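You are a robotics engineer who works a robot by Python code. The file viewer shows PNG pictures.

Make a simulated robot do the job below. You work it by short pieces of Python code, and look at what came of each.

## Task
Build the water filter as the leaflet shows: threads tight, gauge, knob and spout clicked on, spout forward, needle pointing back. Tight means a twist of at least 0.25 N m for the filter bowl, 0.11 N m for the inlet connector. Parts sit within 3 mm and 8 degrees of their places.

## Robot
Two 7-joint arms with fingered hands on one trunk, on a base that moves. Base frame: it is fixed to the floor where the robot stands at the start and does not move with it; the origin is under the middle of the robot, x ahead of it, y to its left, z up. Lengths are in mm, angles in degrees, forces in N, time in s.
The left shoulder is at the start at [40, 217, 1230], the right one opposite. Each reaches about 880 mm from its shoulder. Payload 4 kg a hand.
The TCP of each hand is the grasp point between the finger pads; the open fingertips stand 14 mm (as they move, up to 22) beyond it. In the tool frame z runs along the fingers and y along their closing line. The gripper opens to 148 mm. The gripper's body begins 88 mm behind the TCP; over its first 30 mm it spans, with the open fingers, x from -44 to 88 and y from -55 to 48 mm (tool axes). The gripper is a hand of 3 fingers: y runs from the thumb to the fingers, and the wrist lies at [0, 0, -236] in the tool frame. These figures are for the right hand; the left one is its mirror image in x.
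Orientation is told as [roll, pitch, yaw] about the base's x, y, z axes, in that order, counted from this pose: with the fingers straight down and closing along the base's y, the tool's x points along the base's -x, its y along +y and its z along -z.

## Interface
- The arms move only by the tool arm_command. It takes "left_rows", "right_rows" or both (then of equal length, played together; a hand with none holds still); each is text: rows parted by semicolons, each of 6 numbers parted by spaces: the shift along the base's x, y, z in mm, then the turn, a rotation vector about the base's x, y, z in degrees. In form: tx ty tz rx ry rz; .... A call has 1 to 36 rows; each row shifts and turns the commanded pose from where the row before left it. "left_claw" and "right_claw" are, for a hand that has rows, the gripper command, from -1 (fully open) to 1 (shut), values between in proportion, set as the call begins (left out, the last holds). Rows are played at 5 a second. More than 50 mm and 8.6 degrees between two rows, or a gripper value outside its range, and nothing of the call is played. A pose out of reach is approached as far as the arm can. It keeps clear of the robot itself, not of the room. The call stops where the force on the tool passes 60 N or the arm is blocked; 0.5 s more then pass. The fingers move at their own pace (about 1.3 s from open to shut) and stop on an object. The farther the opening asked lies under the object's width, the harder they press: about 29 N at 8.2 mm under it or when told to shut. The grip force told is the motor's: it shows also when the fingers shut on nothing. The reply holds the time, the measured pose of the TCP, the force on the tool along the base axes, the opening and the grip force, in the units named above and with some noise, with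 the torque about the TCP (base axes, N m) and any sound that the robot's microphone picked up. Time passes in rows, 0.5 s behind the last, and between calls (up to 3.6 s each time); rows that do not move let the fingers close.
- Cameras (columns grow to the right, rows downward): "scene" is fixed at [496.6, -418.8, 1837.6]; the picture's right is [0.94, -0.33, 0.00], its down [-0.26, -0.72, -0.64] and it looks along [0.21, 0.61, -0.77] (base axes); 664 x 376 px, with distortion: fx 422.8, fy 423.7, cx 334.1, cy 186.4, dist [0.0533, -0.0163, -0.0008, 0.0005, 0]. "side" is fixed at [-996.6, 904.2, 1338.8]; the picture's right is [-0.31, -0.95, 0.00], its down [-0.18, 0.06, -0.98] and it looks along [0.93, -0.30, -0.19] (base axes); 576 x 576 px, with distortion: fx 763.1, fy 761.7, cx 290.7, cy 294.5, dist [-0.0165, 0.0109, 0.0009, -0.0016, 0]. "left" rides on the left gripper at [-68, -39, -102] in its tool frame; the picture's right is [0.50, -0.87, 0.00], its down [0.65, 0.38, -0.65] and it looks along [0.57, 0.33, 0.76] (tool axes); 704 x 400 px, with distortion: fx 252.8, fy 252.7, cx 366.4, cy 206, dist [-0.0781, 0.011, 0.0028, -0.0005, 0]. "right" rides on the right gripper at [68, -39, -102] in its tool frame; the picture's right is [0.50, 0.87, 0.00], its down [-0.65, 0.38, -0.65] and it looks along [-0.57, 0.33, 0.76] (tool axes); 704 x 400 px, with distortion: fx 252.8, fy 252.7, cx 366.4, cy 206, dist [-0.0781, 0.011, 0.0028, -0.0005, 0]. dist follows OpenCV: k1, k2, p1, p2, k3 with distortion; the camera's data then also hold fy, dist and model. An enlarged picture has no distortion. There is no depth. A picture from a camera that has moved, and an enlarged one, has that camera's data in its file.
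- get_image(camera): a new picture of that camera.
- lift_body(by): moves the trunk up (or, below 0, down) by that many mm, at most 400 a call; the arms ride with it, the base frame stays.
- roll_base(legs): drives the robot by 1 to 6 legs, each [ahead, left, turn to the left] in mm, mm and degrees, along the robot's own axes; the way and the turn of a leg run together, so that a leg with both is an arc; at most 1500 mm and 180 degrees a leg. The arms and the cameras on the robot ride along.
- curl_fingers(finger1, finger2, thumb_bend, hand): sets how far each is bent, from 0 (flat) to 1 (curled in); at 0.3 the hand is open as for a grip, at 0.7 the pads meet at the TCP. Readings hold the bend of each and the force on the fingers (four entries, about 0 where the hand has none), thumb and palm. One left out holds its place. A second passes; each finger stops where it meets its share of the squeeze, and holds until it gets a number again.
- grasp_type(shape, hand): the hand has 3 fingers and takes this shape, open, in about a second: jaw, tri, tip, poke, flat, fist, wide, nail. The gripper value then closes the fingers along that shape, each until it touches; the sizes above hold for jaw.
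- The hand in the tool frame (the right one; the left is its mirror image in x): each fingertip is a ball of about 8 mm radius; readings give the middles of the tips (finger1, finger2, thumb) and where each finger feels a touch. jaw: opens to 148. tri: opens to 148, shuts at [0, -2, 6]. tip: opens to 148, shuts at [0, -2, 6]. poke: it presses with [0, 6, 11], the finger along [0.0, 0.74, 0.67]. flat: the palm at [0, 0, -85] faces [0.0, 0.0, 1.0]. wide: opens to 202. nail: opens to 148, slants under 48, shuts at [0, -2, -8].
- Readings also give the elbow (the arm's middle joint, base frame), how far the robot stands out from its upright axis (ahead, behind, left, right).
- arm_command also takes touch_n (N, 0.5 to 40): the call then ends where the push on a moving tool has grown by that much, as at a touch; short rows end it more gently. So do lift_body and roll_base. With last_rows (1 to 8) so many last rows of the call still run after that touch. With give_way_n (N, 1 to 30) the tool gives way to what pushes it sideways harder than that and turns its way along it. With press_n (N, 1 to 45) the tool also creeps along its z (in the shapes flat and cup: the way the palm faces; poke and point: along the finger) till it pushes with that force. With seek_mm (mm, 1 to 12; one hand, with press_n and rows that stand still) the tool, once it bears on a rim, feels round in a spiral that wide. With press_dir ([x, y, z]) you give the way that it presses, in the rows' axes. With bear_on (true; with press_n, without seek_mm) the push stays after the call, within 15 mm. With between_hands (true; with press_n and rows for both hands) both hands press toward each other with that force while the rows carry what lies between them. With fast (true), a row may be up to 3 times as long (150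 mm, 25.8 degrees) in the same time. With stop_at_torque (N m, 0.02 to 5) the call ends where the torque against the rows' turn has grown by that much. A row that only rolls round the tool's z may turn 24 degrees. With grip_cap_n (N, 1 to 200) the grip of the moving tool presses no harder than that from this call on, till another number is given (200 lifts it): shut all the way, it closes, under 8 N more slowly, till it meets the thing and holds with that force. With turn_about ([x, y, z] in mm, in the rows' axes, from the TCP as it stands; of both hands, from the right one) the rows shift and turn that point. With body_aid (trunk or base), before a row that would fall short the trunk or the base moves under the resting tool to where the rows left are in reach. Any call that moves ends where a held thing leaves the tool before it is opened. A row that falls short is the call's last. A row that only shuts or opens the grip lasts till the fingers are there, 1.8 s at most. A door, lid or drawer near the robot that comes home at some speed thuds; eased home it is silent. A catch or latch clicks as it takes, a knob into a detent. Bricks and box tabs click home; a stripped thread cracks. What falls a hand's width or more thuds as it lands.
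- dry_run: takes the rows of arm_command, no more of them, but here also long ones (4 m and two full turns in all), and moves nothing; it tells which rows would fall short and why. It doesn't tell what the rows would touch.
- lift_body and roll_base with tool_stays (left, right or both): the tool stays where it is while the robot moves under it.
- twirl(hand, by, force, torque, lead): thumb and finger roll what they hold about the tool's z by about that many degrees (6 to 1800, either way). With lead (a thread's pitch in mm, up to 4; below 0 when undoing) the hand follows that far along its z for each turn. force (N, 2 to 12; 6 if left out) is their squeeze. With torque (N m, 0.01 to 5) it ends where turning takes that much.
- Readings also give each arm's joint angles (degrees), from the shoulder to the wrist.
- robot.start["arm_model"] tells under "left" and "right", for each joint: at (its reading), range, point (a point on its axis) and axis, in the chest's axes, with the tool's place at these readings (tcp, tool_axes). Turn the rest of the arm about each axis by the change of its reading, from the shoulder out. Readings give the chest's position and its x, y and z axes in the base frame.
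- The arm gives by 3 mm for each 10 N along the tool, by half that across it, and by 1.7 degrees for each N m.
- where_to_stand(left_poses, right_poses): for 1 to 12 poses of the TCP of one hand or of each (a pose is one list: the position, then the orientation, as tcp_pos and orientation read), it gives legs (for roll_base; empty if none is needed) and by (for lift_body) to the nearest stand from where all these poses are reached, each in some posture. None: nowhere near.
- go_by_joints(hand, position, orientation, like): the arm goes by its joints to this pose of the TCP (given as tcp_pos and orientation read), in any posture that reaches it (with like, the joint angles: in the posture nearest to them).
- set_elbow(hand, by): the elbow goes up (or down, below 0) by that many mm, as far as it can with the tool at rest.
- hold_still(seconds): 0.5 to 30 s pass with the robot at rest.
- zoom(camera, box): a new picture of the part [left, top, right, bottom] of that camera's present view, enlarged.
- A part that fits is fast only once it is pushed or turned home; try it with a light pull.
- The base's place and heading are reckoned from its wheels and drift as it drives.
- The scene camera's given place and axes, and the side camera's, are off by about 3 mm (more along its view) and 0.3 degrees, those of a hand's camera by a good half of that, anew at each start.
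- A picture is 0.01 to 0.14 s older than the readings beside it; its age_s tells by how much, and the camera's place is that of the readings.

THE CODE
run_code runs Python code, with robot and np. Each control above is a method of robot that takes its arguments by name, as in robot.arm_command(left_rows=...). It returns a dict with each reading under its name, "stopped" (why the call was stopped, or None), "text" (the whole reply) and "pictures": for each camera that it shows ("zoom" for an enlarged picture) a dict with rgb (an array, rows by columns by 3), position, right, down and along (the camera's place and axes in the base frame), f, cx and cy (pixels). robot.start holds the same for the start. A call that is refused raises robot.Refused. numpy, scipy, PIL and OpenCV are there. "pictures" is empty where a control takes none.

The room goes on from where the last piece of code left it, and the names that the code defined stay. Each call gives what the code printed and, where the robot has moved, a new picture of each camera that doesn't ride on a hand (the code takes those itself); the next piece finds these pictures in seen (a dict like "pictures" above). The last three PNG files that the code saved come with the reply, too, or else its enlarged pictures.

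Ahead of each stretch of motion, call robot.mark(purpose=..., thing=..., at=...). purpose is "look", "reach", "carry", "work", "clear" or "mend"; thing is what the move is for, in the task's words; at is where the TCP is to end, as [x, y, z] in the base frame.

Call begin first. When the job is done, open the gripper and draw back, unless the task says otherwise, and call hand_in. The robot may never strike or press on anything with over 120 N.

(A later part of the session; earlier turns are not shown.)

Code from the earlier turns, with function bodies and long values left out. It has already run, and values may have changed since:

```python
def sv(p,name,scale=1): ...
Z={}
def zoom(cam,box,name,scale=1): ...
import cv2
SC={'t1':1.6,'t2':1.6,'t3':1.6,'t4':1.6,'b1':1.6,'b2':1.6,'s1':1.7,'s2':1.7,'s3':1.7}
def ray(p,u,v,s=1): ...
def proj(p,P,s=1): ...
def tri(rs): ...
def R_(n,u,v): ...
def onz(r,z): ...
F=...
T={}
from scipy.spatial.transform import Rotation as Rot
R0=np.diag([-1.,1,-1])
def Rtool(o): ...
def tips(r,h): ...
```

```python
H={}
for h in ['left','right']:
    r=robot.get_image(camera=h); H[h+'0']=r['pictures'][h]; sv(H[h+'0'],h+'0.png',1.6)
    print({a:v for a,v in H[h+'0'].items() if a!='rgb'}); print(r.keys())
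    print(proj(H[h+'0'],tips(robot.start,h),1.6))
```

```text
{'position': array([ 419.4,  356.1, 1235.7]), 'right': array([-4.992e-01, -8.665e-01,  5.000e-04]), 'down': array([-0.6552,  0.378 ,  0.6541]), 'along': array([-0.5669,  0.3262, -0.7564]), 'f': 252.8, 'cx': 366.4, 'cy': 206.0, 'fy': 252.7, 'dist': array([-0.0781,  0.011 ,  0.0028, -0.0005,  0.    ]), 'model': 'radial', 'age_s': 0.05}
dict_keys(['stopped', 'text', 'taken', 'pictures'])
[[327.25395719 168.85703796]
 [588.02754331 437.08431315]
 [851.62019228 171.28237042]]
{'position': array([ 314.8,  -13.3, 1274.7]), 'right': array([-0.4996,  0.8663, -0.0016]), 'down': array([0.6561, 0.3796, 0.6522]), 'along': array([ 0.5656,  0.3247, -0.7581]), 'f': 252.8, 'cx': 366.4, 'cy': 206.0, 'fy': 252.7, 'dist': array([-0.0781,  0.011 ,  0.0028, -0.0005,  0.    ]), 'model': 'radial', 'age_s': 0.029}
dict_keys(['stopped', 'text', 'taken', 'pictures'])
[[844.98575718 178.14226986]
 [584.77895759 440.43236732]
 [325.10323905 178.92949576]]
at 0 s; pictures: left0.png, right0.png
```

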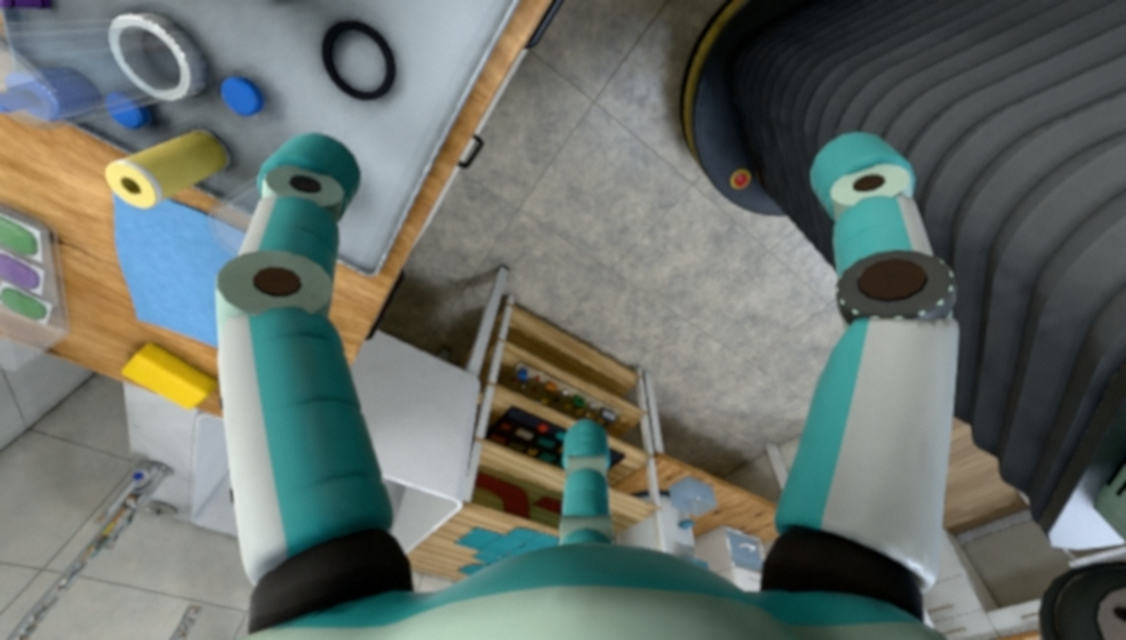

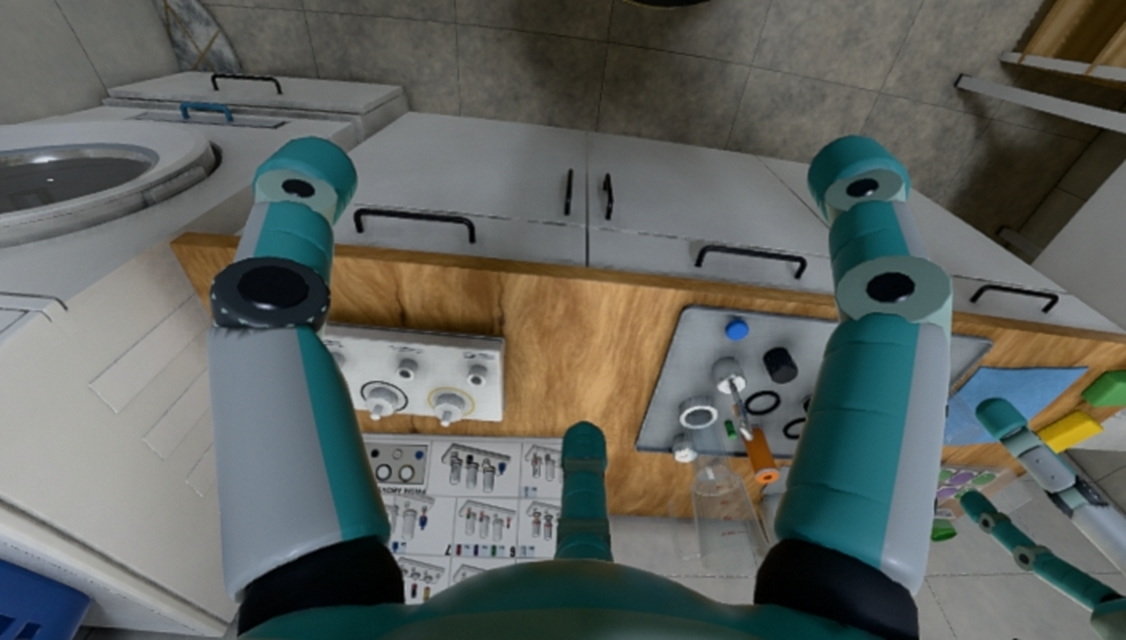

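```python
zoom('right',[190,190,330,290],'r1',1.6); SC['r1']=1.6
zoom('right',[390,185,530,310],'r2',1.6); SC['r2']=1.6
zoom('left',[40,0,270,140],'lf1',1.6); SC['lf1']=1.6
S0=robot.start['pictures']['scene']; D0=robot.start['pictures']['side']
for uv in [(160,137),(250,240),(368,375),(113,92),(587,263),(540,228),(500,375)]:
    print(uv,onz(ray(S0,*uv),880).round(0))
for uv in [(175,147),(257,236),(341,179),(248,100)]:
    print('tray',uv,onz(ray(S0,*uv),890).round(0))
```

```text
(160, 137) [302. 724. 880.]
(250, 240) [491. 238. 880.]
(368, 375) [ 658. -181.  880.]
(113, 92) [ 167. 1016.  880.]
(587, 263) [1283. -113.  880.]
(540, 228) [1240.   15.  880.]
(500, 375) [ 923. -272.  880.]
tray (175, 147) [344. 650. 890.]
tray (257, 236) [512. 237. 890.]
tray (341, 179) [791. 351. 890.]
tray (248, 100) [609. 804. 890.]
at 0 s; pictures: r1.png, r2.png, lf1.png
```

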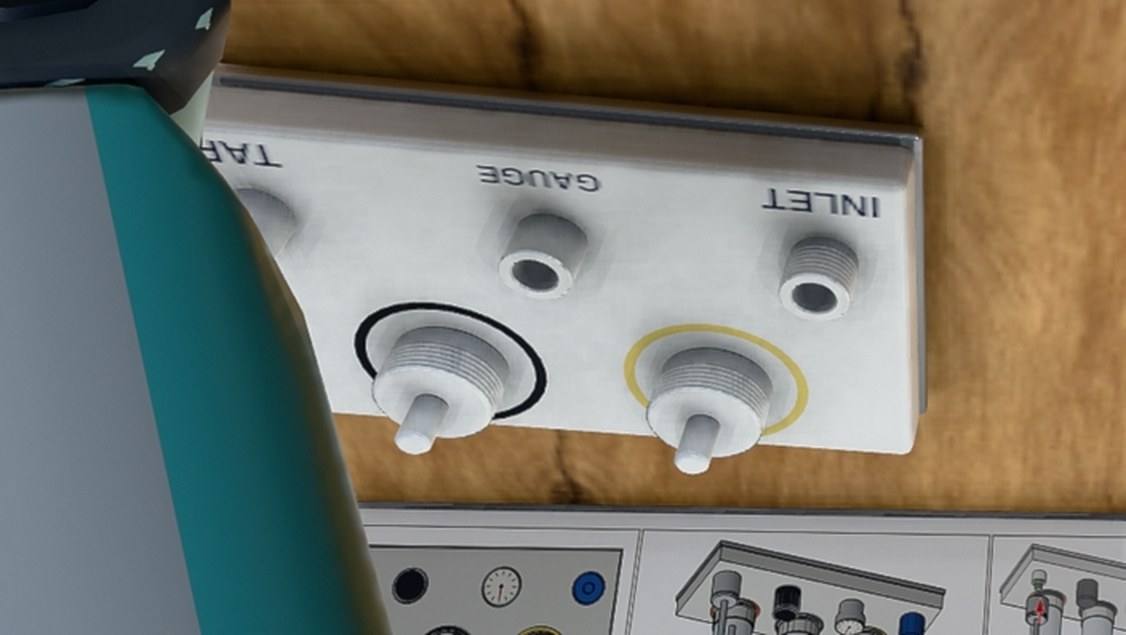

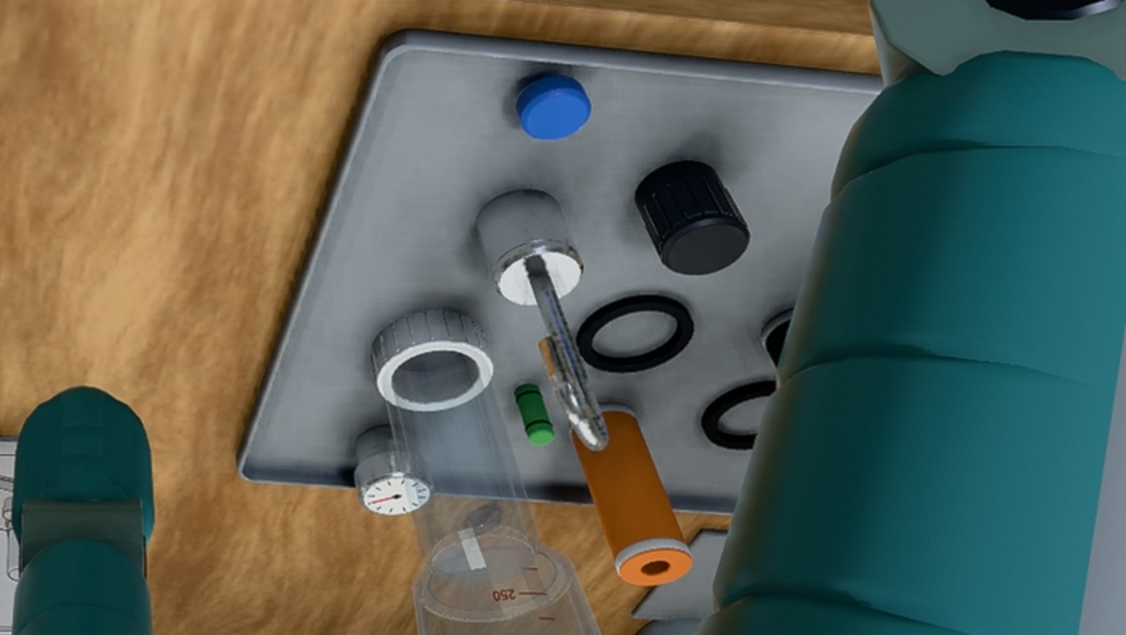

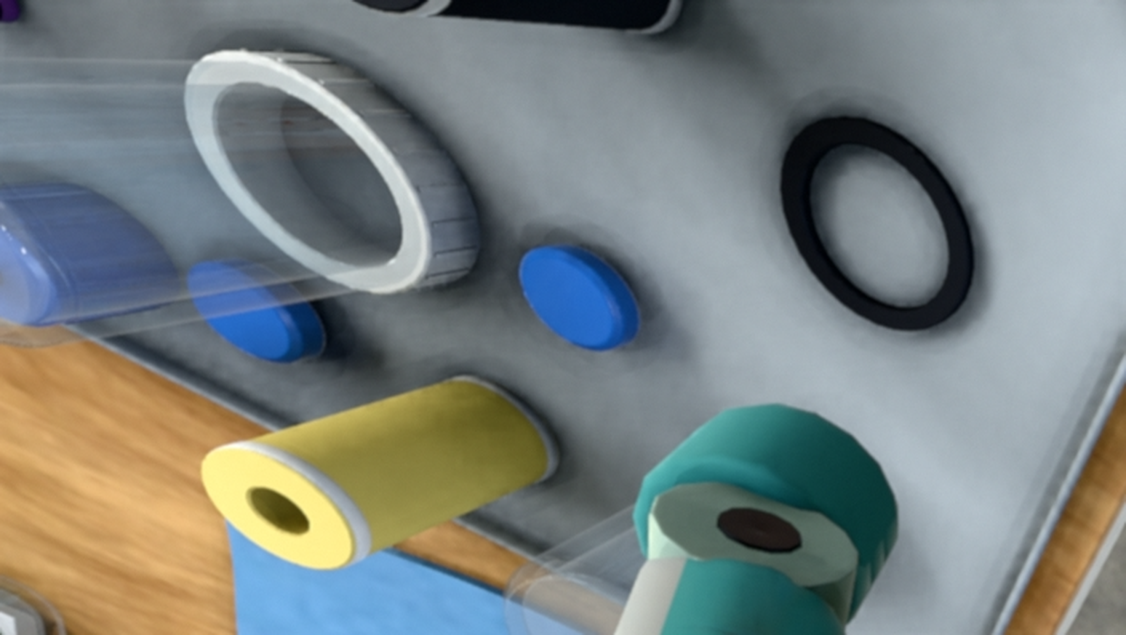

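```python
for h in ['left','right']:
    for i in range(4):
        p=robot.get_image(camera=h)['pictures'][h]; print(h,p['position'],p['along'],p['right'])
for k in ['r1','r2','lf1']: print(k,{a:v for a,v in Z[k].items() if a!='rgb'})
print(robot.get_image(camera='left')['text'])
zoom('right',[130,60,600,320],'r3',1.6); SC['r3']=1.6
zoom('left',[130,60,600,320],'lf3',1.6); SC['lf3']=1.6
print(proj(Z['r3'],tips(robot.start,'right'),1.6),proj(Z['lf3'],tips(robot.start,'left'),1.6))
```

```text
left [ 419.4  356.1 1235.7] [-0.5669  0.3262 -0.7564] [-4.992e-01 -8.665e-01  5.000e-04]
left [ 419.4  356.1 1235.7] [-0.5669  0.3262 -0.7564] [-4.992e-01 -8.665e-01  5.000e-04]
left [ 419.4  356.1 1235.7] [-0.5669  0.3262 -0.7564] [-4.992e-01 -8.665e-01  5.000e-04]
left [ 419.4  356.1 1235.7] [-0.5669  0.3262 -0.7564] [-4.992e-01 -8.665e-01  5.000e-04]
right [ 314.8  -13.3 1274.7] [ 0.5656  0.3247 -0.7581] [-0.4996  0.8663 -0.0016]
right [ 314.8  -13.3 1274.7] [ 0.5656  0.3247 -0.7581] [-0.4996  0.8663 -0.0016]
right [ 314.8  -13.3 1274.7] [ 0.5656  0.3247 -0.7581] [-0.4996  0.8663 -0.0016]
right [ 314.8  -13.3 1274.7] [ 0.5656  0.3247 -0.7581] [-0.4996  0.8663 -0.0016]
r1 {'position': array([ 314.8,  -13.3, 1274.7]), 'right': array([-0.4996,  0.8663, -0.0016]), 'down': array([0.6561, 0.3796, 0.6522]), 'along': array([ 0.5656,  0.3247, -0.7581]), 'f': 961.1, 'cx': 771.6, 'cy': 64.5, 'age_s': 0.029}
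r2 {'position': array([ 314.8,  -13.3, 1274.7]), 'right': array([-0.4996,  0.8663, -0.0016]), 'down': array([0.6561, 0.3796, 0.6522]), 'along': array([ 0.5656,  0.3247, -0.7581]), 'f': 769.0, 'cx': 55.6, 'cy': 67.2, 'age_s': 0.029}
lf1 {'position': array([ 419.4,  356.1, 1235.7]), 'right': array([-4.992e-01, -8.665e-01,  5.000e-04]), 'down': array([-0.6552,  0.378 ,  0.6541]), 'along': array([-0.5669,  0.3262, -0.7564]), 'f': 572.6, 'cx': 892.9, 'cy': 549.3, 'age_s': 0.05}
taken
[[933.69346785 143.85557933]
 [563.52109484 511.33826711]
 [194.56028108 145.17265986]] [[197.18329137 130.5557827 ]
 [567.94587001 506.73852481]
 [944.2553039  133.35800504]]
at 0 s; pictures: r3.png, lf3.png
```

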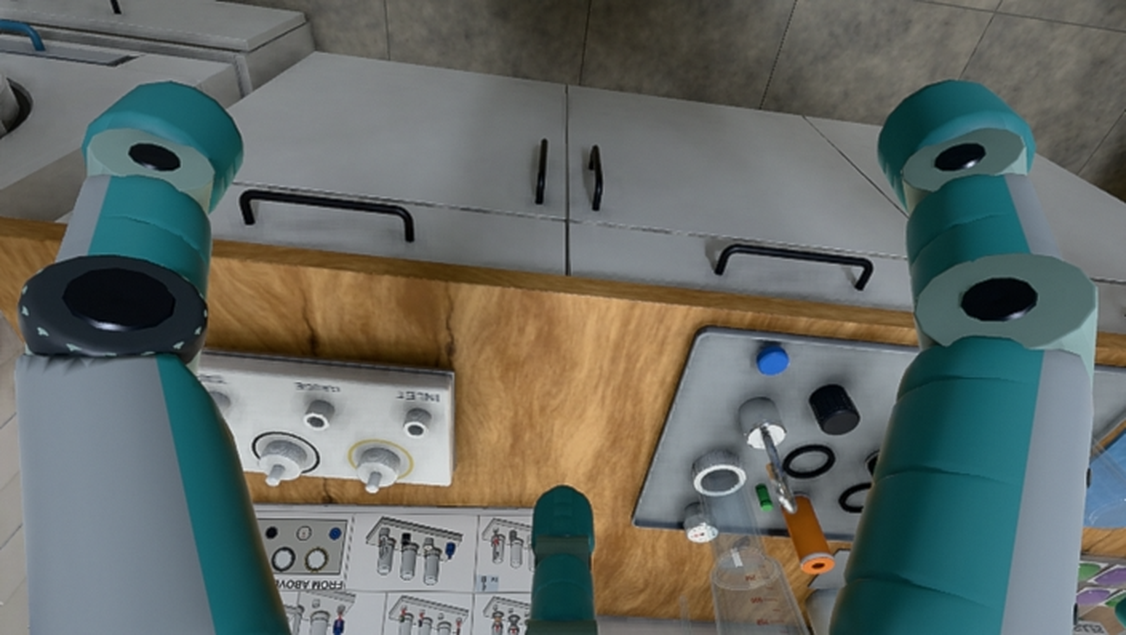

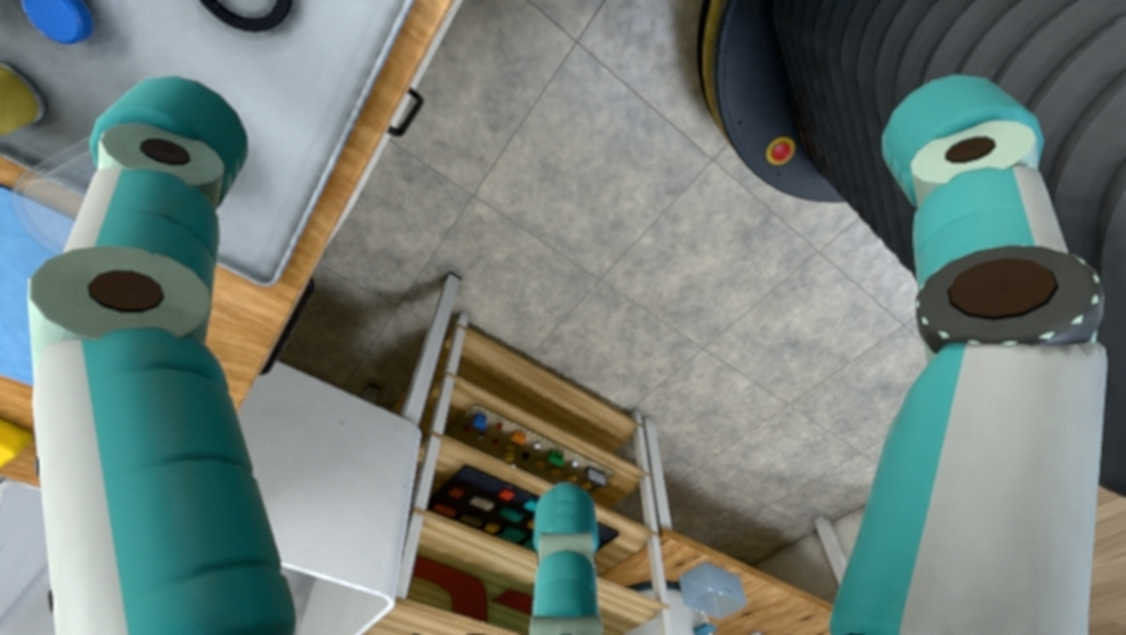

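```python
from scipy.optimize import least_squares
SC.update({'r1':1.6,'r2':1.6,'lf1':1.6})
CAM={n:('scene' if n[0] in 'tb' or n in('h2','h3') else 'side' if n[0]=='s' or n=='h1' else 'right' if n[0]=='r' else 'left') for n in SC}
add={'inlet':[('r1',816,296)],'gport':[('r1',536,274)],'pinY':[('r1',692,462)],'pinK':[('r1',413,443)],'bossY':[('r1',705,422)],'bossK':[('r1',434,401)],
'cap3':[('r2',555,113)],'knob':[('r2',706,247)],'ring2':[('r2',636,336)],'green':[('r2',541,437)],'gauge':[('r2',396,496)],'org top':[('r2',655,568)],'bowl3 collar':[('r2',435,375)],
'yel top':[('lf1',279,510)],'cap1':[('lf1',570,298)],'ring1':[('lf1',871,224)],'bowl2 collar':[('lf1',303,176)]}
for k,v in add.items(): F[k]=F[k]+v
tl=tips(robot.start,'left'); tr=tips(robot.start,'right')
KN=[('h1',215,737,tl[0],4),('h1',405,816,tl[1],4),('h1',765,754,tl[2],4),('h2',745,376,tl[0],4),('h2',302,476,tl[1],4),('h3',630,203,tr[1],3),('h3',497,528,tr[2],3),
    ('r3',562,515,tr[1],4),('lf3',567,513,tl[1],4)]
def corr(p,c):
    B=np.stack([p['right'],p['down'],p['along']],1)
    q=dict(p); q['position']=np.array(p['position'])+B@c[:3]
    B2=B@Rot.from_rotvec(np.radians(c[3:6])).as_matrix()
    q['right'],q['down'],q['along']=B2.T; return q
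cams=['scene','side','right','left']
SIG={'scene':[3,3,5,.3,.3,.3],'side':[3,3,5,.3,.3,.3],'right':[1.7,1.7,2.5,.17,.17,.17],'left':[1.7,1.7,2.5,.17,.17,.17]}
names=list(F)
def res(x):
    C={c:x[6*i:6*i+6] for i,c in enumerate(cams)}; P=x[24:].reshape(-1,3)
    Q={n:corr(Z[n],C[CAM[n]]) for n in CAM}
    r=[C[c]/np.array(SIG[c]) for c in cams]
    for k,X in zip(names,P):
        for n,u,v in F[k]: r.append((proj(Q[n],X,SC[n])[0]-[u,v])/1.5)
    for n,u,v,X,s in KN: r.append((proj(Q[n],X,SC[n])[0]-[u,v])/s)
    return np.concatenate(r)
x0=np.concatenate([np.zeros(24)]+[T[k] for k in names])
s=least_squares(res,x0,loss='soft_l1')
C0={c:s.x[6*i:6*i+6] for i,c in enumerate(cams)}
for c in cams: print(c,C0[c].round(2))
for k,X in zip(names,s.x[24:].reshape(-1,3)):
    T[k]=X; print(k,X.round(1),[ (proj(corr(Z[n],C0[CAM[n]]),X,SC[n])[0]-[u,v]).round(0).tolist() for n,u,v in F[k]])
for n,u,v,X,_ in KN: print(n,(proj(corr(Z[n],C0[CAM[n]]),X,SC[n])[0]-[u,v]).round(0))
```

```text
scene [-2.1   0.11  6.95  0.1  -0.05 -0.09]
side [ 0.8   1.06  1.98 -0.05  0.32 -0.04]
right [ 0.55  0.35 -0.31 -0.03  0.04  0.09]
left [ 1.19 -0.76 -0.3  -0.07 -0.04  0.24]
yel top [504.9 684.8 967.8] [[-0.0, 3.0], [0.0, 0.0], [-2.0, 1.0]]
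blk top [555.3 529.3 968.3] [[-0.0, 1.0], [-1.0, -1.0]]
org top [660.4 502.4 968.6] [[0.0, 1.0], [-1.0, -1.0], [0.0, -2.0]]
conn tip [596.  734.3 942.7] [[0.0, -1.0], [0.0, 0.0]]
purple [636.7 687.7 912.7] [[0.0, -1.0], [1.0, 1.0]]
red [639.3 638.2 913.1] [[-0.0, 0.0], [-0.0, -0.0]]
green [660.2 449.2 913.5] [[0.0, 0.0], [-0.0, -0.0], [1.0, -0.0]]
cap1 [510.1 610.  901.6] [[-1.0, -0.0], [1.0, 1.0], [-2.0, 0.0]]
cap2 [560.1 702.8 901.8] [[-0.0, 0.0], [-0.0, -0.0]]
cap3 [502.8 311.8 901.8] [[-0.0, 1.0], [-0.0, 0.0], [0.0, 1.0]]
knob [517.4 403.9 920.4] [[-1.0, -0.0], [0.0, 0.0], [-1.0, 1.0]]
gauge [732.8 414.3 918.2] [[0.0, 1.0], [-1.0, -1.0], [1.0, -1.0]]
ring1 [477.  518.  890.1] [[1.0, -1.0], [-0.0, -0.0], [2.0, 0.0]]
ring2 [597.4 460.5 890.1] [[-0.0, 0.0], [0.0, 0.0], [-0.0, 2.0]]
ring3 [613.6 567.  890.3] [[0.0, -1.0], [0.0, 0.0]]
bowl1 collar [433.2 614.9 903.1] [[-0.0, 1.0], [-0.0, -0.0]]
bowl2 collar [564.1 642.2 903.3] [[0.0, -1.0], [-1.0, -1.0], [4.0, -1.0]]
bowl3 collar [657.2 380.2 903.5] [[0.0, 1.0], [-0.0, -0.0], [0.0, -0.0]]
bowl1 top [433.9 614.9 999. ] [[0.0, -2.0], [1.0, 1.0]]
bowl2 top [564.4 642.7 999.2] [[0.0, -1.0], [1.0, 1.0]]
bowl3 top [658.  380.1 999.6] [[-0.0, 0.0], [-0.0, -0.0]]
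spout base [565.8 356.2 919.3] [[-0.0, 3.0], [-1.0, -1.0]]
spout end [545.6 318.3 983.2] [[0.0, -2.0], [1.0, 1.0]]
pinY [797.1  45.6 948.8] [[0.0, 0.0], [1.0, 0.0], [1.0, 0.0]]
pinK [833.3 -41.6 949.2] [[0.0, -1.0], [1.0, 0.0], [0.0, -1.0]]
pinO [ 870.4 -128.8  949.5] [[0.0, -0.0], [0.0, 0.0]]
bossY [797.3  45.4 931.3] [[-0.0, 0.0], [-0.0, -0.0], [-0.0, 0.0]]
bossK [834.1 -42.  930.9] [[-0.0, -2.0], [0.0, 1.0], [-2.0, -0.0]]
bossO [ 870.5 -128.4  931.8] [[-0.0, 0.0], [-0.0, -0.0]]
inlet [714.7  56.9 930.2] [[-0.0, 0.0], [-0.0, 0.0], [-1.0, 0.0]]
gport [749.5 -26.  930.6] [[0.0, 1.0], [-1.0, -1.0], [0.0, -0.0]]
tap [ 786.2 -113.1  930.7] [[-0.0, 0.0], [-0.0, -0.0]]
sport [ 821.1 -195.8  931.2] [[-0.0, 0.0], [-0.0, -0.0]]
corner FL [671.5  67.2 910. ] [[0.0, -2.0], [4.0, 1.0]]
corner BL [803.7 122.4 910.1] [[-0.0, 1.0], [-1.0, -0.0]]
h1 [ 6. -3.]
h1 [-1. -1.]
h1 [-8. -3.]
h2 [-4.  4.]
h2 [8. 0.]
h3 [-3.  5.]
h3 [-0. -3.]
r3 [-0. -5.]
lf3 [-2. -5.]
at 0 s; pictures: none, as the robot has not moved
```

```python
Q={n:corr(Z[n],C0[CAM[n]]) for n in CAM}
def dia(n,k,u1,u2,v):
    out=[]
    for u in (u1,u2):
        o,d=ray(Q[n],u,v,SC[n]); dd=d[:2]/np.linalg.norm(d[:2]); w=T[k][:2]-o[:2]; out.append(dd[0]*w[1]-dd[1]*w[0])
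    return round(abs(out[0]-out[1]),1)
def zat(n,k,u,v,r=0):
    o,d=ray(Q[n],u,v,SC[n]); h=np.linalg.norm(T[k][:2]-o[:2])-r; return round(o[2]+d[2]*h/np.linalg.norm(d[:2]),1)
print('cart',dia('s1','yel top',333,466,358),'hole',dia('s1','yel top',373,426,350),'bottom',zat('s1','yel top',408,669,17.5))
print('bowl collar',dia('s1','bowl1 collar',609,826,640),'id',dia('s1','bowl1 collar',635,798,634),'tube',dia('s1','bowl1 collar',614,809,400),'bot',zat('s1','bowl1 collar',718,739,27))
print('ring',dia('s2','ring1',68,270,688),dia('s2','ring1',99,239,680),'bot',zat('s2','ring1',169,730,26),'top',zat('s2','ring1',169,706,26))
print('cap',dia('s2','cap3',787,884,570),'stem',dia('s2','cap3',814,856,600),'disc bot',zat('s2','cap3',835,596,13),'cap2 stem bot',zat('s1','cap2',312,610,5.5))
print('plug',dia('s2','green',211,254,470),'bot',zat('s2','green',233,522,6.5))
print('conn',dia('s1','conn tip',119,242,520),'barb',dia('s1','conn tip',156,198,420),'shoulder',zat('s1','conn tip',178,455),'bot',zat('s1','conn tip',181,597,16))
print('knob',dia('s2','knob',454,582,550),dia('s2','knob',456,580,610),'bot',zat('s2','knob',517,642,17))
print('gauge',dia('s2','gauge',216,339,375),dia('s2','gauge',228,329,430),'head bot',zat('s2','gauge',278,408,19),'bot',zat('s2','gauge',280,466,16))
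print('spout',dia('s2','spout base',558,684,510),'tube',dia('s2','spout base',606,635,330),'bot',zat('s2','spout base',620,586,18),'top',zat('s2','spout base',690,150,20))
print('boss',dia('s3','bossY',201,319,450),'pin',dia('s3','bossY',243,277,400),'bot',zat('s3','bossY',260,491,19))
print('port',dia('s3','gport',471,541,470),dia('s3','inlet',298,370,500),'hole',dia('s3','gport',484,528,443),'bot',zat('s3','gport',506,499,11))
for k in ['ring1','ring2','ring3']: pass
a=T['pinY']-T['pinO']; b=T['inlet']-T['sport']; print(np.degrees(np.arctan2(-a[0],a[1])),np.degrees(np.arctan2(-b[0],b[1])),np.linalg.norm(a),np.linalg.norm(b))
d=T['spout end']-T['spout base']; print('spout dir',np.degrees(np.arctan2(d[1],d[0])),np.linalg.norm(d[:2]))
n1=onz(ray(Q['t2'],820,269,1.6),918.2)-onz(ray(Q['t2'],775,260,1.6),918.2); print('needle',np.degrees(np.arctan2(n1[1],n1[0])))
n1=onz(ray(Q['r2'],370,501,1.6),918.2)-onz(ray(Q['r2'],396,496,1.6),918.2); print('needle',np.degrees(np.arctan2(n1[1],n1[0])))
# neighbours of the tray
Sc=corr(S0,C0['scene']); Dc=corr(D0,C0['side'])
print('jug top',tri([ray(Sc,327,96),ray(Dc,185,282)])); print('dispenser nose',tri([ray(Sc,285,70),ray(Dc,140,277)]))
print('leaflet TL',tri([ray(Sc,400,100),ray(Dc,258,224)])); print('leaflet BL',tri([ray(Sc,358,198),ray(Dc,300,330)]))
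```

```text
cart 35.0 hole 14.0 bottom 884.5
bowl collar 56.4 id 42.4 tube 50.3 bot 883.0
ring 55.4 38.4 bot 883.4 top 890.1
cap 28.1 stem 12.2 disc bot 892.6 cap2 stem bot 883.6
plug 13.2 bot 884.4
conn 33.9 barb 11.5 shoulder 920.0 bot 883.2
knob 36.7 35.6 bot 884.3
gauge 39.5 32.5 head bot 904.0 bot 884.2
spout 37.5 tube 8.6 bot 884.2 top 1015.8
boss 41.2 pin 11.8 bot 912.4
port 24.0 24.1 hole 15.1 bot 913.0
22.803741554142906 22.819357546318216 189.10427248174096 274.17934005685265
spout dir -118.0477809774585 42.9520295319155
needle -34.634110302153715
needle -39.78835742160718
jug top (array([ 820.67789121,  570.75405112, 1023.05516843]), [np.float64(2.1322075928924455), np.float64(2.132207592892521)])
dispenser nose (array([ 725.02384248,  690.62283349, 1057.31721101]), [np.float64(2.9037663757190995), np.float64(2.9037663757193326)])
leaflet TL (array([ 943.91916745,  348.62097122, 1144.6511415 ]), [np.float64(0.5866577165849797), np.float64(0.5866577165847935)])
leaflet BL (array([812.56893304, 276.41320057, 881.86432253]), [np.float64(0.5663128373590928), np.float64(0.5663128373591152)])
at 0 s; pictures: none, as the robot has not moved
```

```python
AM=robot.start['arm_model']
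def rotm(a,t):
    a=np.array(a,float);a/=np.linalg.norm(a);K=np.array([[0,-a[2],a[1]],[a[2],0,-a[0]],[-a[1],a[0],0]]);return np.eye(3)+np.sin(t)*K+(1-np.cos(t))*K@K
def fk(h,q,jac=False):
    m=AM[h]; R=np.eye(3); t=np.zeros(3); pts=[];axs=[]
    for i in range(7):
        p=R@np.array(m['point'][i])+t; a=R@np.array(m['axis'][i]); pts.append(p);axs.append(a)
        Ri=rotm(a,np.radians(q[i]-m['at'][i])); R=Ri@R; t=Ri@(t-p)+p
    P=R@np.array(m['tcp'])+t; Rt=R@np.array(m['tool_axes']).T
    return P,Rt,np.array(pts),np.array(axs)
for h in ['right']:
    P,Rt,pts,axs=fk(h,[0,0,0,0,0,0,0]); print(P.round(0),Rt.round(2),pts.round(0),axs.round(2))
    P,Rt,pts,axs=fk(h,AM[h]['at']); print(np.linalg.norm(pts[3]-pts[1]),np.linalg.norm(pts[5]-pts[3]),np.linalg.norm(pts[5]-pts[1]))
poses=[[596,734,915,0,0,0],[505,685,1060,0,0,0],[733,414,905,0,0,0],[433,615,1080,0,0,0],[870,-128,1130,0,0,0],[821,-196,930,0,0,0],[797,45,1130,0,0,0],[503,312,900,0,0,0]]
for h in ['left','right']:
    try: print(h,robot.where_to_stand(**{h+'_poses':poses})['text'])
    except Exception as e: print(e)
```

```text
[  39. -217. -878.] [[ 0.  1.  0.]
 [ 1. -0.  0.]
 [ 0.  0. -1.]] [[  36. -149.    1.]
 [  36. -219.    1.]
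 [  36. -219. -109.]
 [  67. -218. -364.]
 [  37. -218. -453.]
 [  38. -218. -642.]
 [  38. -218. -697.]] [[ 0.   -1.   -0.  ]
 [-1.    0.   -0.  ]
 [ 0.    0.   -1.  ]
 [-0.   -1.   -0.  ]
 [ 0.    0.   -1.  ]
 [ 0.   -0.87 -0.5 ]
 [ 0.    0.   -1.  ]]
366.3846203104055 279.42371051863154 452.005022095994
left legs: None
by: None
right legs: None
by: None
at 0 s; pictures: scene, side
```

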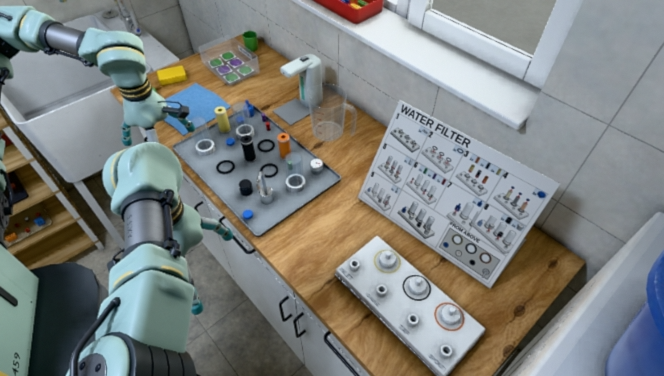

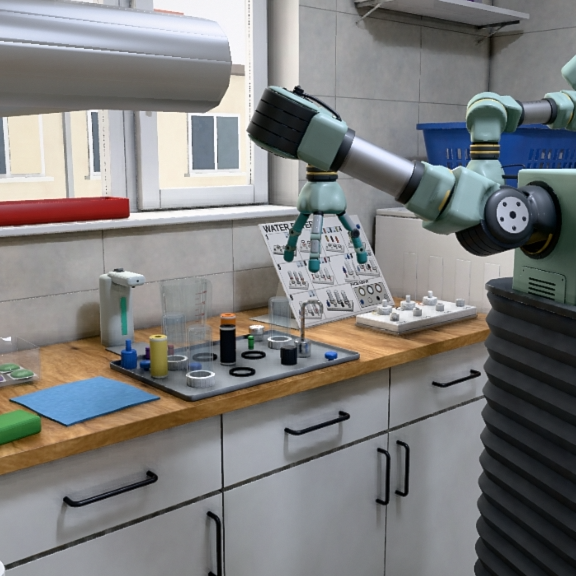

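```python
zoom('left',[380,0,704,200],'lf4',1.6); SC['lf4']=1.6
zoom('scene',[0,200,200,376],'t5',1.6); SC['t5']=1.6
for z in (100,200,300):
    print(z,[np.round(onz(ray(H['left0'],u,v,1.6),z)[:2]).tolist() for u,v in [(730,3),(690,60),(682,110),(700,170),(740,205),(780,215)]],[round(np.linalg.norm(onz(ray(H['left0'],u,v,1.6),z)[:2])) for u,v in [(730,3),(690,60),(682,110),(700,170),(740,205),(780,215)]])
U=np.array([np.cos(np.radians(22.5)),np.sin(np.radians(22.5)),0]); V=np.array([-U[1],U[0],0])
Rc=corr(H['right0'],C0['right']);Lc=corr(H['left0'],C0['left'])
for nm,uv in [('floor cab',(410,112)),('floor cab2',(590,130)),('floor cab3',(760,157))]:
    P=onz(ray(Rc,*uv,1.6),0); print(nm,P.round(),round(P@U),round(P@V))
for nm,a in [('handle',[(Rc,700,250,1.6),(Dc,349,417,1)]),('handle2',[(Rc,473,223,1.6),(Dc,440,385,1)])]:
    P,e=tri([ray(*b) for b in a]); print(nm,P.round(),round(P@U),round(P@V),e)
for uv in [(160,137),(250,240),(368,375)]:
    P=onz(ray(Sc,*uv),880); print(P.round(),round(P@U),round(P@V))
for k in T: print(k,round(T[k]@U),round(T[k]@V),end='; ')
```

```text
100 [[259.0, 72.0], [193.0, 196.0], [96.0, 257.0], [-75.0, 272.0], [-233.0, 204.0], [-324.0, 104.0]] [268, 276, 275, 283, 309, 340]
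200 [[273.0, 97.0], [213.0, 210.0], [125.0, 266.0], [-32.0, 280.0], [-176.0, 217.0], [-259.0, 126.0]] [289, 300, 294, 282, 279, 288]
300 [[287.0, 122.0], [233.0, 225.0], [153.0, 275.0], [12.0, 287.0], [-118.0, 231.0], [-193.0, 148.0]] [312, 324, 315, 287, 259, 244]
floor cab [ 794. -332.    0.] 606 -610
floor cab2 [583. 153.   0.] 597 -81
floor cab3 [380. 648.   0.] 599 453
handle [484. 275. 759.] 553 69 [np.float64(0.48742201484407477), np.float64(0.4874220148441392)]
handle2 [607. -23. 765.] 552 -254 [np.float64(2.521832539229586), np.float64(2.5218325392297234)]
[301. 726. 880.] 556 555
[491. 241. 880.] 546 35
[ 657. -175.  880.] 540 -413
yel top 729 439; blk top 716 277; org top 802 211; conn tip 832 450; purple 851 392; red 835 345; green 782 162; cap1 705 368; cap2 786 435; cap3 584 96; knob 633 175; gauge 836 102; ring1 639 296; ring2 728 197; ring3 784 289; bowl1 collar 636 402; bowl2 collar 767 377; bowl3 collar 753 100; bowl1 top 636 402; bowl2 top 767 378; bowl3 top 753 99; spout base 659 113; spout end 626 85; pinY 754 -263; pinK 754 -357; pinO 755 -452; bossY 754 -263; bossK 755 -358; bossO 755 -452; inlet 682 -221; gport 683 -311; tap 683 -405; sport 684 -495; corner FL 646 -195; corner BL 789 -195;
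at 0 s; pictures: lf4.png, t5.png
```

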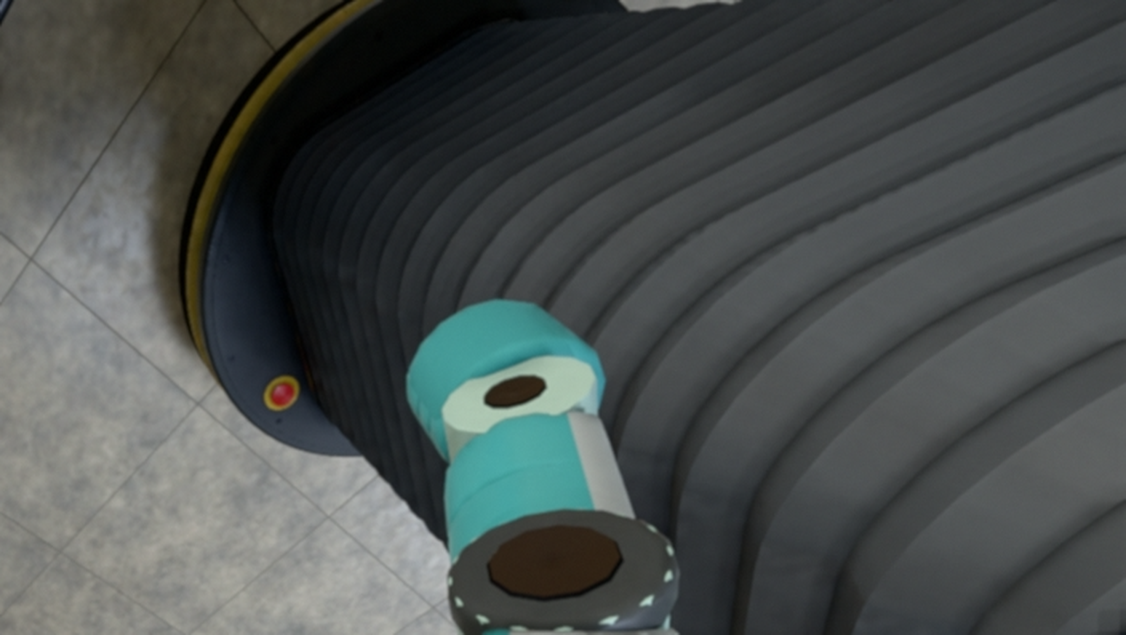

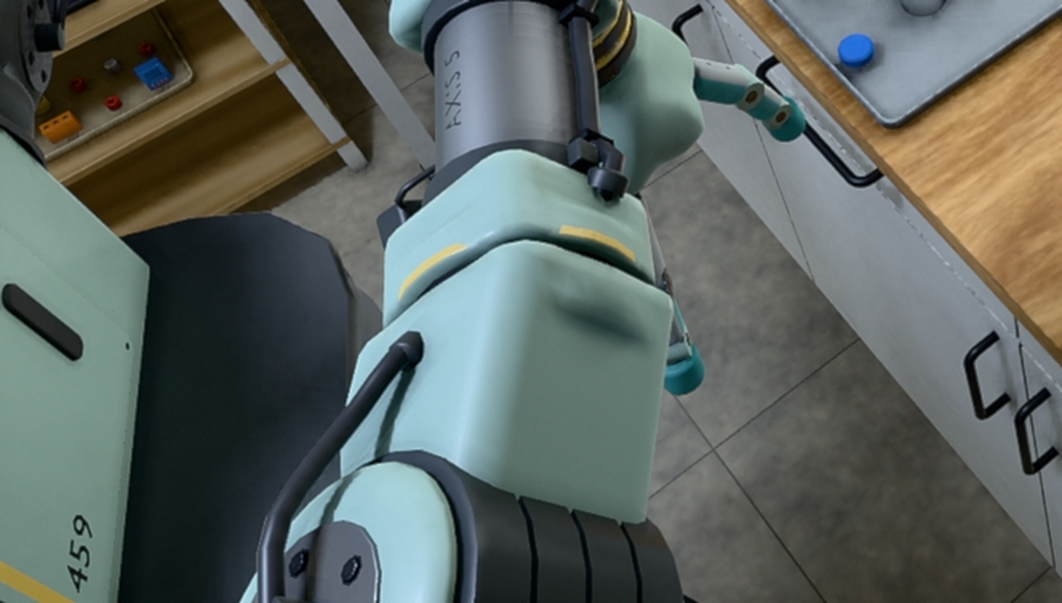

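```python
zoom('side',[0,0,288,288],'x1',1.6)
zoom('scene',[0,0,220,125],'x2',1.6)
zoom('left',[0,200,704,400],'x3',1.6)
```

```text
at 0 s; pictures: x1.png, x2.png, x3.png
```

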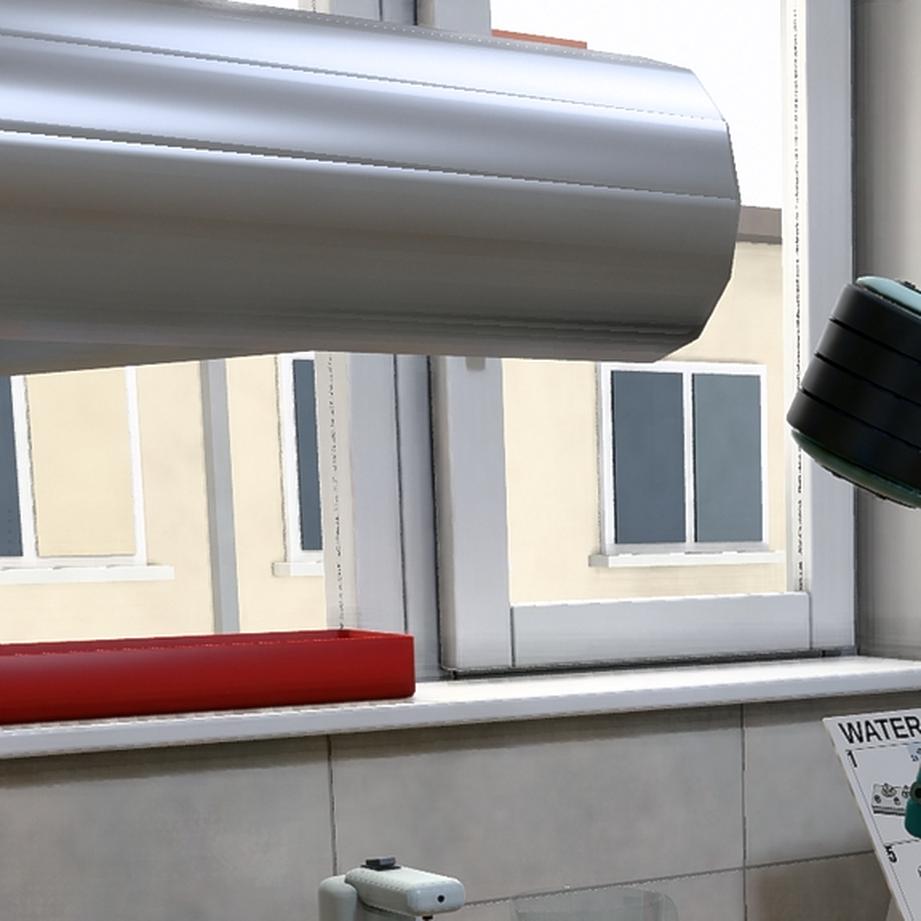

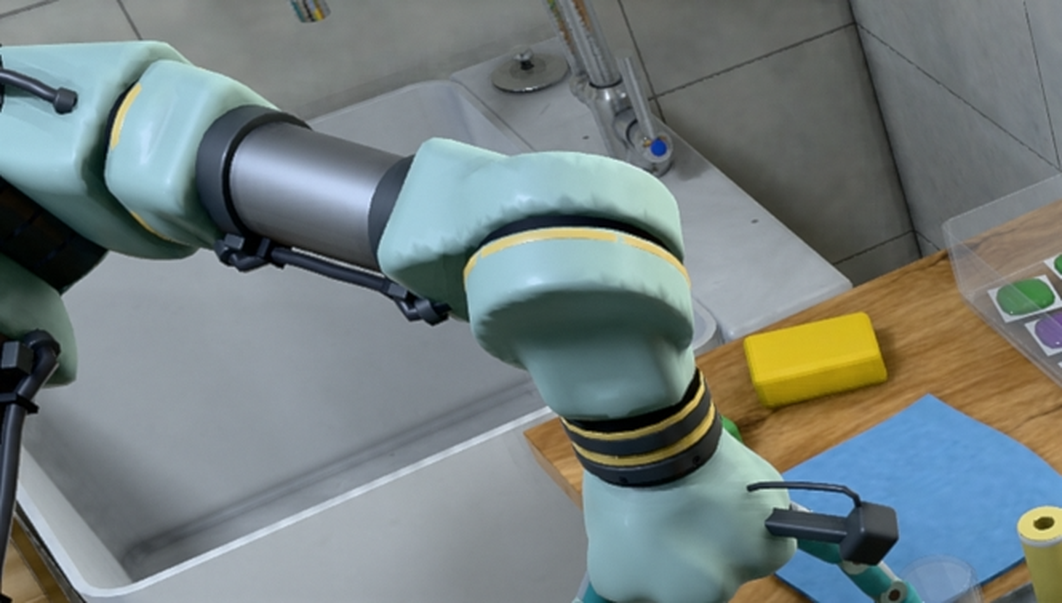

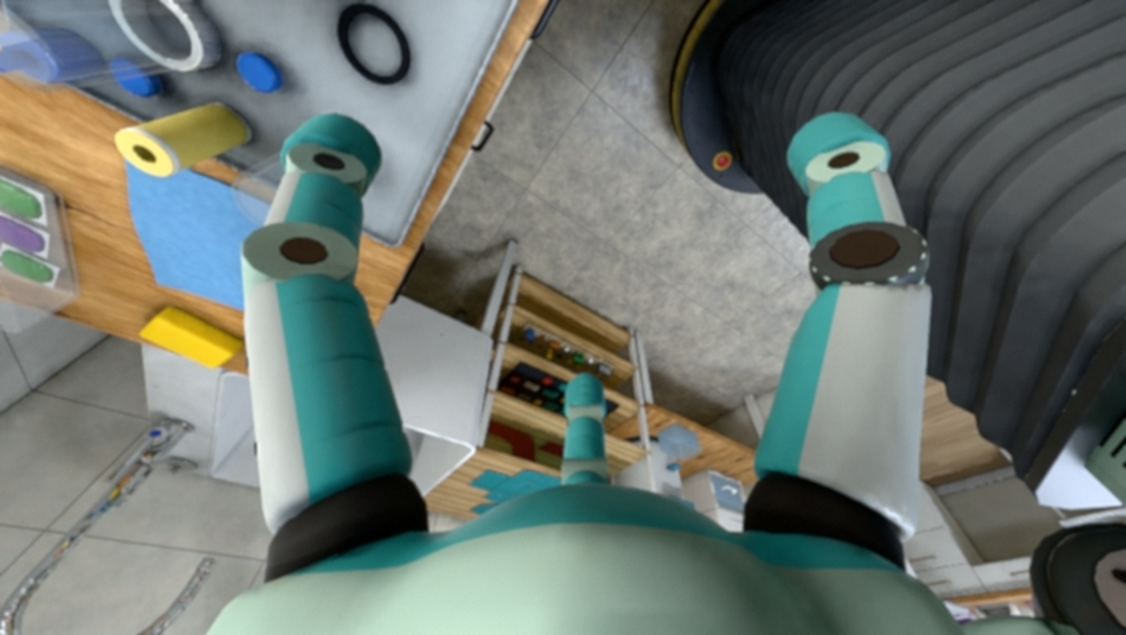

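```python
RNG=np.array(AM['right']['range'])
def ik(P,Rt,q0,h='right',it=60):
    q=np.array(q0,float); mid=RNG.mean(1); half=(RNG[:,1]-RNG[:,0])/2
    for i in range(it):
        p,R,pts,axs=fk(h,q); e=np.r_[(P-p)/300,Rot.from_matrix(Rt@R.T).as_rotvec()]
        J=np.vstack([np.cross(axs,p-pts).T/300,axs.T]); Ji=J.T@np.linalg.inv(J@J.T+1e-3*np.eye(6))
        g=-((q-mid)/half)**7*0.15
        dq=Ji@e+(np.eye(7)-Ji@J)@g*(i<it-10); n=np.abs(dq).max(); dq*=min(1,0.3/max(n,1e-9))
        q=np.clip(q+np.degrees(dq),RNG[:,0],RNG[:,1])
    p,R,pts,_=fk(h,q); return q,np.linalg.norm(P-p),np.degrees(Rot.from_matrix(Rt@R.T).magnitude()),pts
def Rz(a): return rotm([0,0,1],np.radians(a))
def tochest(P,yaw,st):
    c=np.array([st[0],st[1],1229]); return Rz(-st[2])@(np.array(P)-c),Rz(yaw-st[2])@R0
for th,v0 in [(40,140),(50,168),(60,185)]:
    b=250*U+v0*V; st=(b[0],b[1],22.5+th); print('stand',np.round(st))
    q=np.array(AM['right']['at'])
    for nm,P in [('ring1',[477,518,900]),('bowl1',[433,615,1000]),('conn',[596,734,910]),('yelup',[505,685,1100]),('gauge',[733,414,905]),('cap3',[503,312,900]),('mid',[650,200,1100]),('pinYup',[797,45,1130]),('inlet',[715,57,940]),('pinK',[833,-42,930]),('pinOup',[870,-128,1140]),('pinO',[870,-128,925]),('sport',[821,-196,935])]:
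        yaw=60 if P[1]>250 else 10
        q,ep,er,pts=ik(*tochest(P,yaw,st),q); print('  ',nm,q.round(),round(ep,1),round(er,1),'elbow',(Rz(st[2])@pts[3]+[st[0],st[1],1229]).round())
```

```text
stand [177. 225.  62.]
   ring1 [  80.   35.  -96.  119. -134.  101.  147.] 0.0 0.0 elbow [ 695.  347. 1172.]
   bowl1 [  93.   20.  -94.  101. -120.  105.  140.] 0.0 0.0 elbow [ 636.  424. 1249.]
   conn [  86.   11. -102.   43. -112.   94.   97.] 0.0 0.0 elbow [ 590.  460. 1198.]
   yelup [ 108.   16. -102.   74. -106.  108.  114.] 0.0 0.0 elbow [ 612.  427. 1333.]
   gauge [  85.   69. -101.  106. -123.   91.  104.] 0.0 0.0 elbow [ 754.  144. 1211.]
   cap3 [  66.   64.  -92.  144. -151.  109.  149.] 61.6 11.4 elbow [ 746.  163. 1150.]
   mid [  67.  107.  -46.  140. -111.  123.  137.] 0.0 0.0 elbow [ 669.  -74. 1282.]
   pinYup [  55.  129.  -58.  105. -103.  107.   90.] 0.0 0.0 elbow [ 578. -128. 1363.]
   inlet [  68.  127.  -95.  128. -115.   75.  122.] 0.0 0.0 elbow [ 576. -150. 1301.]
   pinK [ 61. 122. -98.  93. -93.  68.  89.] 0.0 0.0 elbow [ 608. -127. 1307.]
   pinOup [ 41. 130. -73.  64. -85. 100.  49.] 0.0 0.0 elbow [ 592. -101. 1392.]
   pinO [  64.  119. -105.   70.  -82.   71.   65.] 0.0 0.0 elbow [ 620. -122. 1286.]
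   sport [  66.  127. -110.   71.  -79.   70.   56.] 0.0 0.0 elbow [ 577. -151. 1299.]
stand [167. 251.  72.]
   ring1 [  73.   51.  -90.  132. -140.  106.  150.] 0.0 0.0 elbow [ 712.  369. 1157.]
   bowl1 [  89.   37.  -88.  116. -126.  112.  146.] 0.0 0.0 elbow [ 664.  458. 1228.]
   conn [  86.   34. -100.   70. -117.   93.  111.] 0.0 0.0 elbow [ 654.  467. 1204.]
   yelup [ 109.   35. -101.   92. -110.  110.  123.] 0.0 0.0 elbow [ 654.  449. 1327.]
   gauge [  79.   88.  -96.  114. -124.   89.  103.] 0.0 0.0 elbow [ 745.  146. 1218.]
   cap3 [  56.   87.  -94.  144. -157.  100.  153.] 129.2 21.1 elbow [ 744.  148. 1200.]
   mid [  74.  133.  -59.  141. -106.  114.  126.] 0.0 0.0 elbow [ 594.  -72. 1308.]
   pinYup [  66.  141.  -69.   99. -108.  113.   77.] 0.0 0.0 elbow [ 551.  -87. 1346.]
   inlet [  66.  143. -105.  122. -106.   65.  111.] 0.0 0.0 elbow [ 542.  -96. 1334.]
   pinK [  64.  132. -110.   84.  -82.   64.   75.] 0.0 0.0 elbow [ 599.  -66. 1316.]
   pinOup [ 46. 133. -96.  48. -74. 101.  32.] 0.0 0.0 elbow [ 610.  -27. 1384.]
   pinO [  79.  128. -115.   55.  -87.   80.   50.] 0.0 0.0 elbow [ 614.  -67. 1254.]
   sport [  82.  136. -114.   53.  -91.   84.   40.] 0.0 0.0 elbow [ 573.  -95. 1251.]
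stand [160. 267.  82.]
   ring1 [  65.   67.  -84.  142. -143.  106.  154.] 0.0 0.0 elbow [ 723.  387. 1159.]
   bowl1 [  84.   52.  -82.  128. -130.  117.  149.] 0.0 0.0 elbow [ 679.  486. 1210.]
   conn [  84.   53.  -96.   86. -121.   94.  117.] 0.0 0.0 elbow [ 686.  475. 1200.]
   yelup [ 110.   52.  -99.  105. -114.  115.  127.] 0.0 0.0 elbow [ 681.  469. 1311.]
   gauge [  76.  106.  -98.  118. -121.   82.  102.] 0.0 0.0 elbow [ 728.  154. 1243.]
   cap3 [  68.  113. -118.  144. -164.   89.  149.] 183.2 26.7 elbow [ 711.  115. 1260.]
   mid [  88.  147.  -64.  138. -119.  133.  106.] 7.7 1.6 elbow [ 563.  -44. 1252.]
   pinYup [  77.  147.  -72.   93. -122.  126.   62.] 39.3 4.9 elbow [ 566.  -34. 1304.]
   inlet [  48.  147. -121.  115.  -74.   34.   97.] 0.0 0.0 elbow [ 571.   18. 1412.]
   pinK [  65.  139. -125.   73.  -65.   60.   59.] 0.0 0.0 elbow [ 6.060e+02 -1.000e+00  1.323e+03]
   pinOup [  64.  129. -106.   11.  -94.  123.    3.] 1.8 0.3 elbow [ 657.   47. 1312.]
   pinO [-65.  49. -51.   2. -17. 131.   5.] 174.5 36.8 elbow [ 612.   18. 1104.]
   sport [-66.  46. -50.   2.  -2. 118.   1.] 165.4 26.9 elbow [ 597.    6. 1101.]
at 0 s; pictures: none, as the robot has not moved
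```

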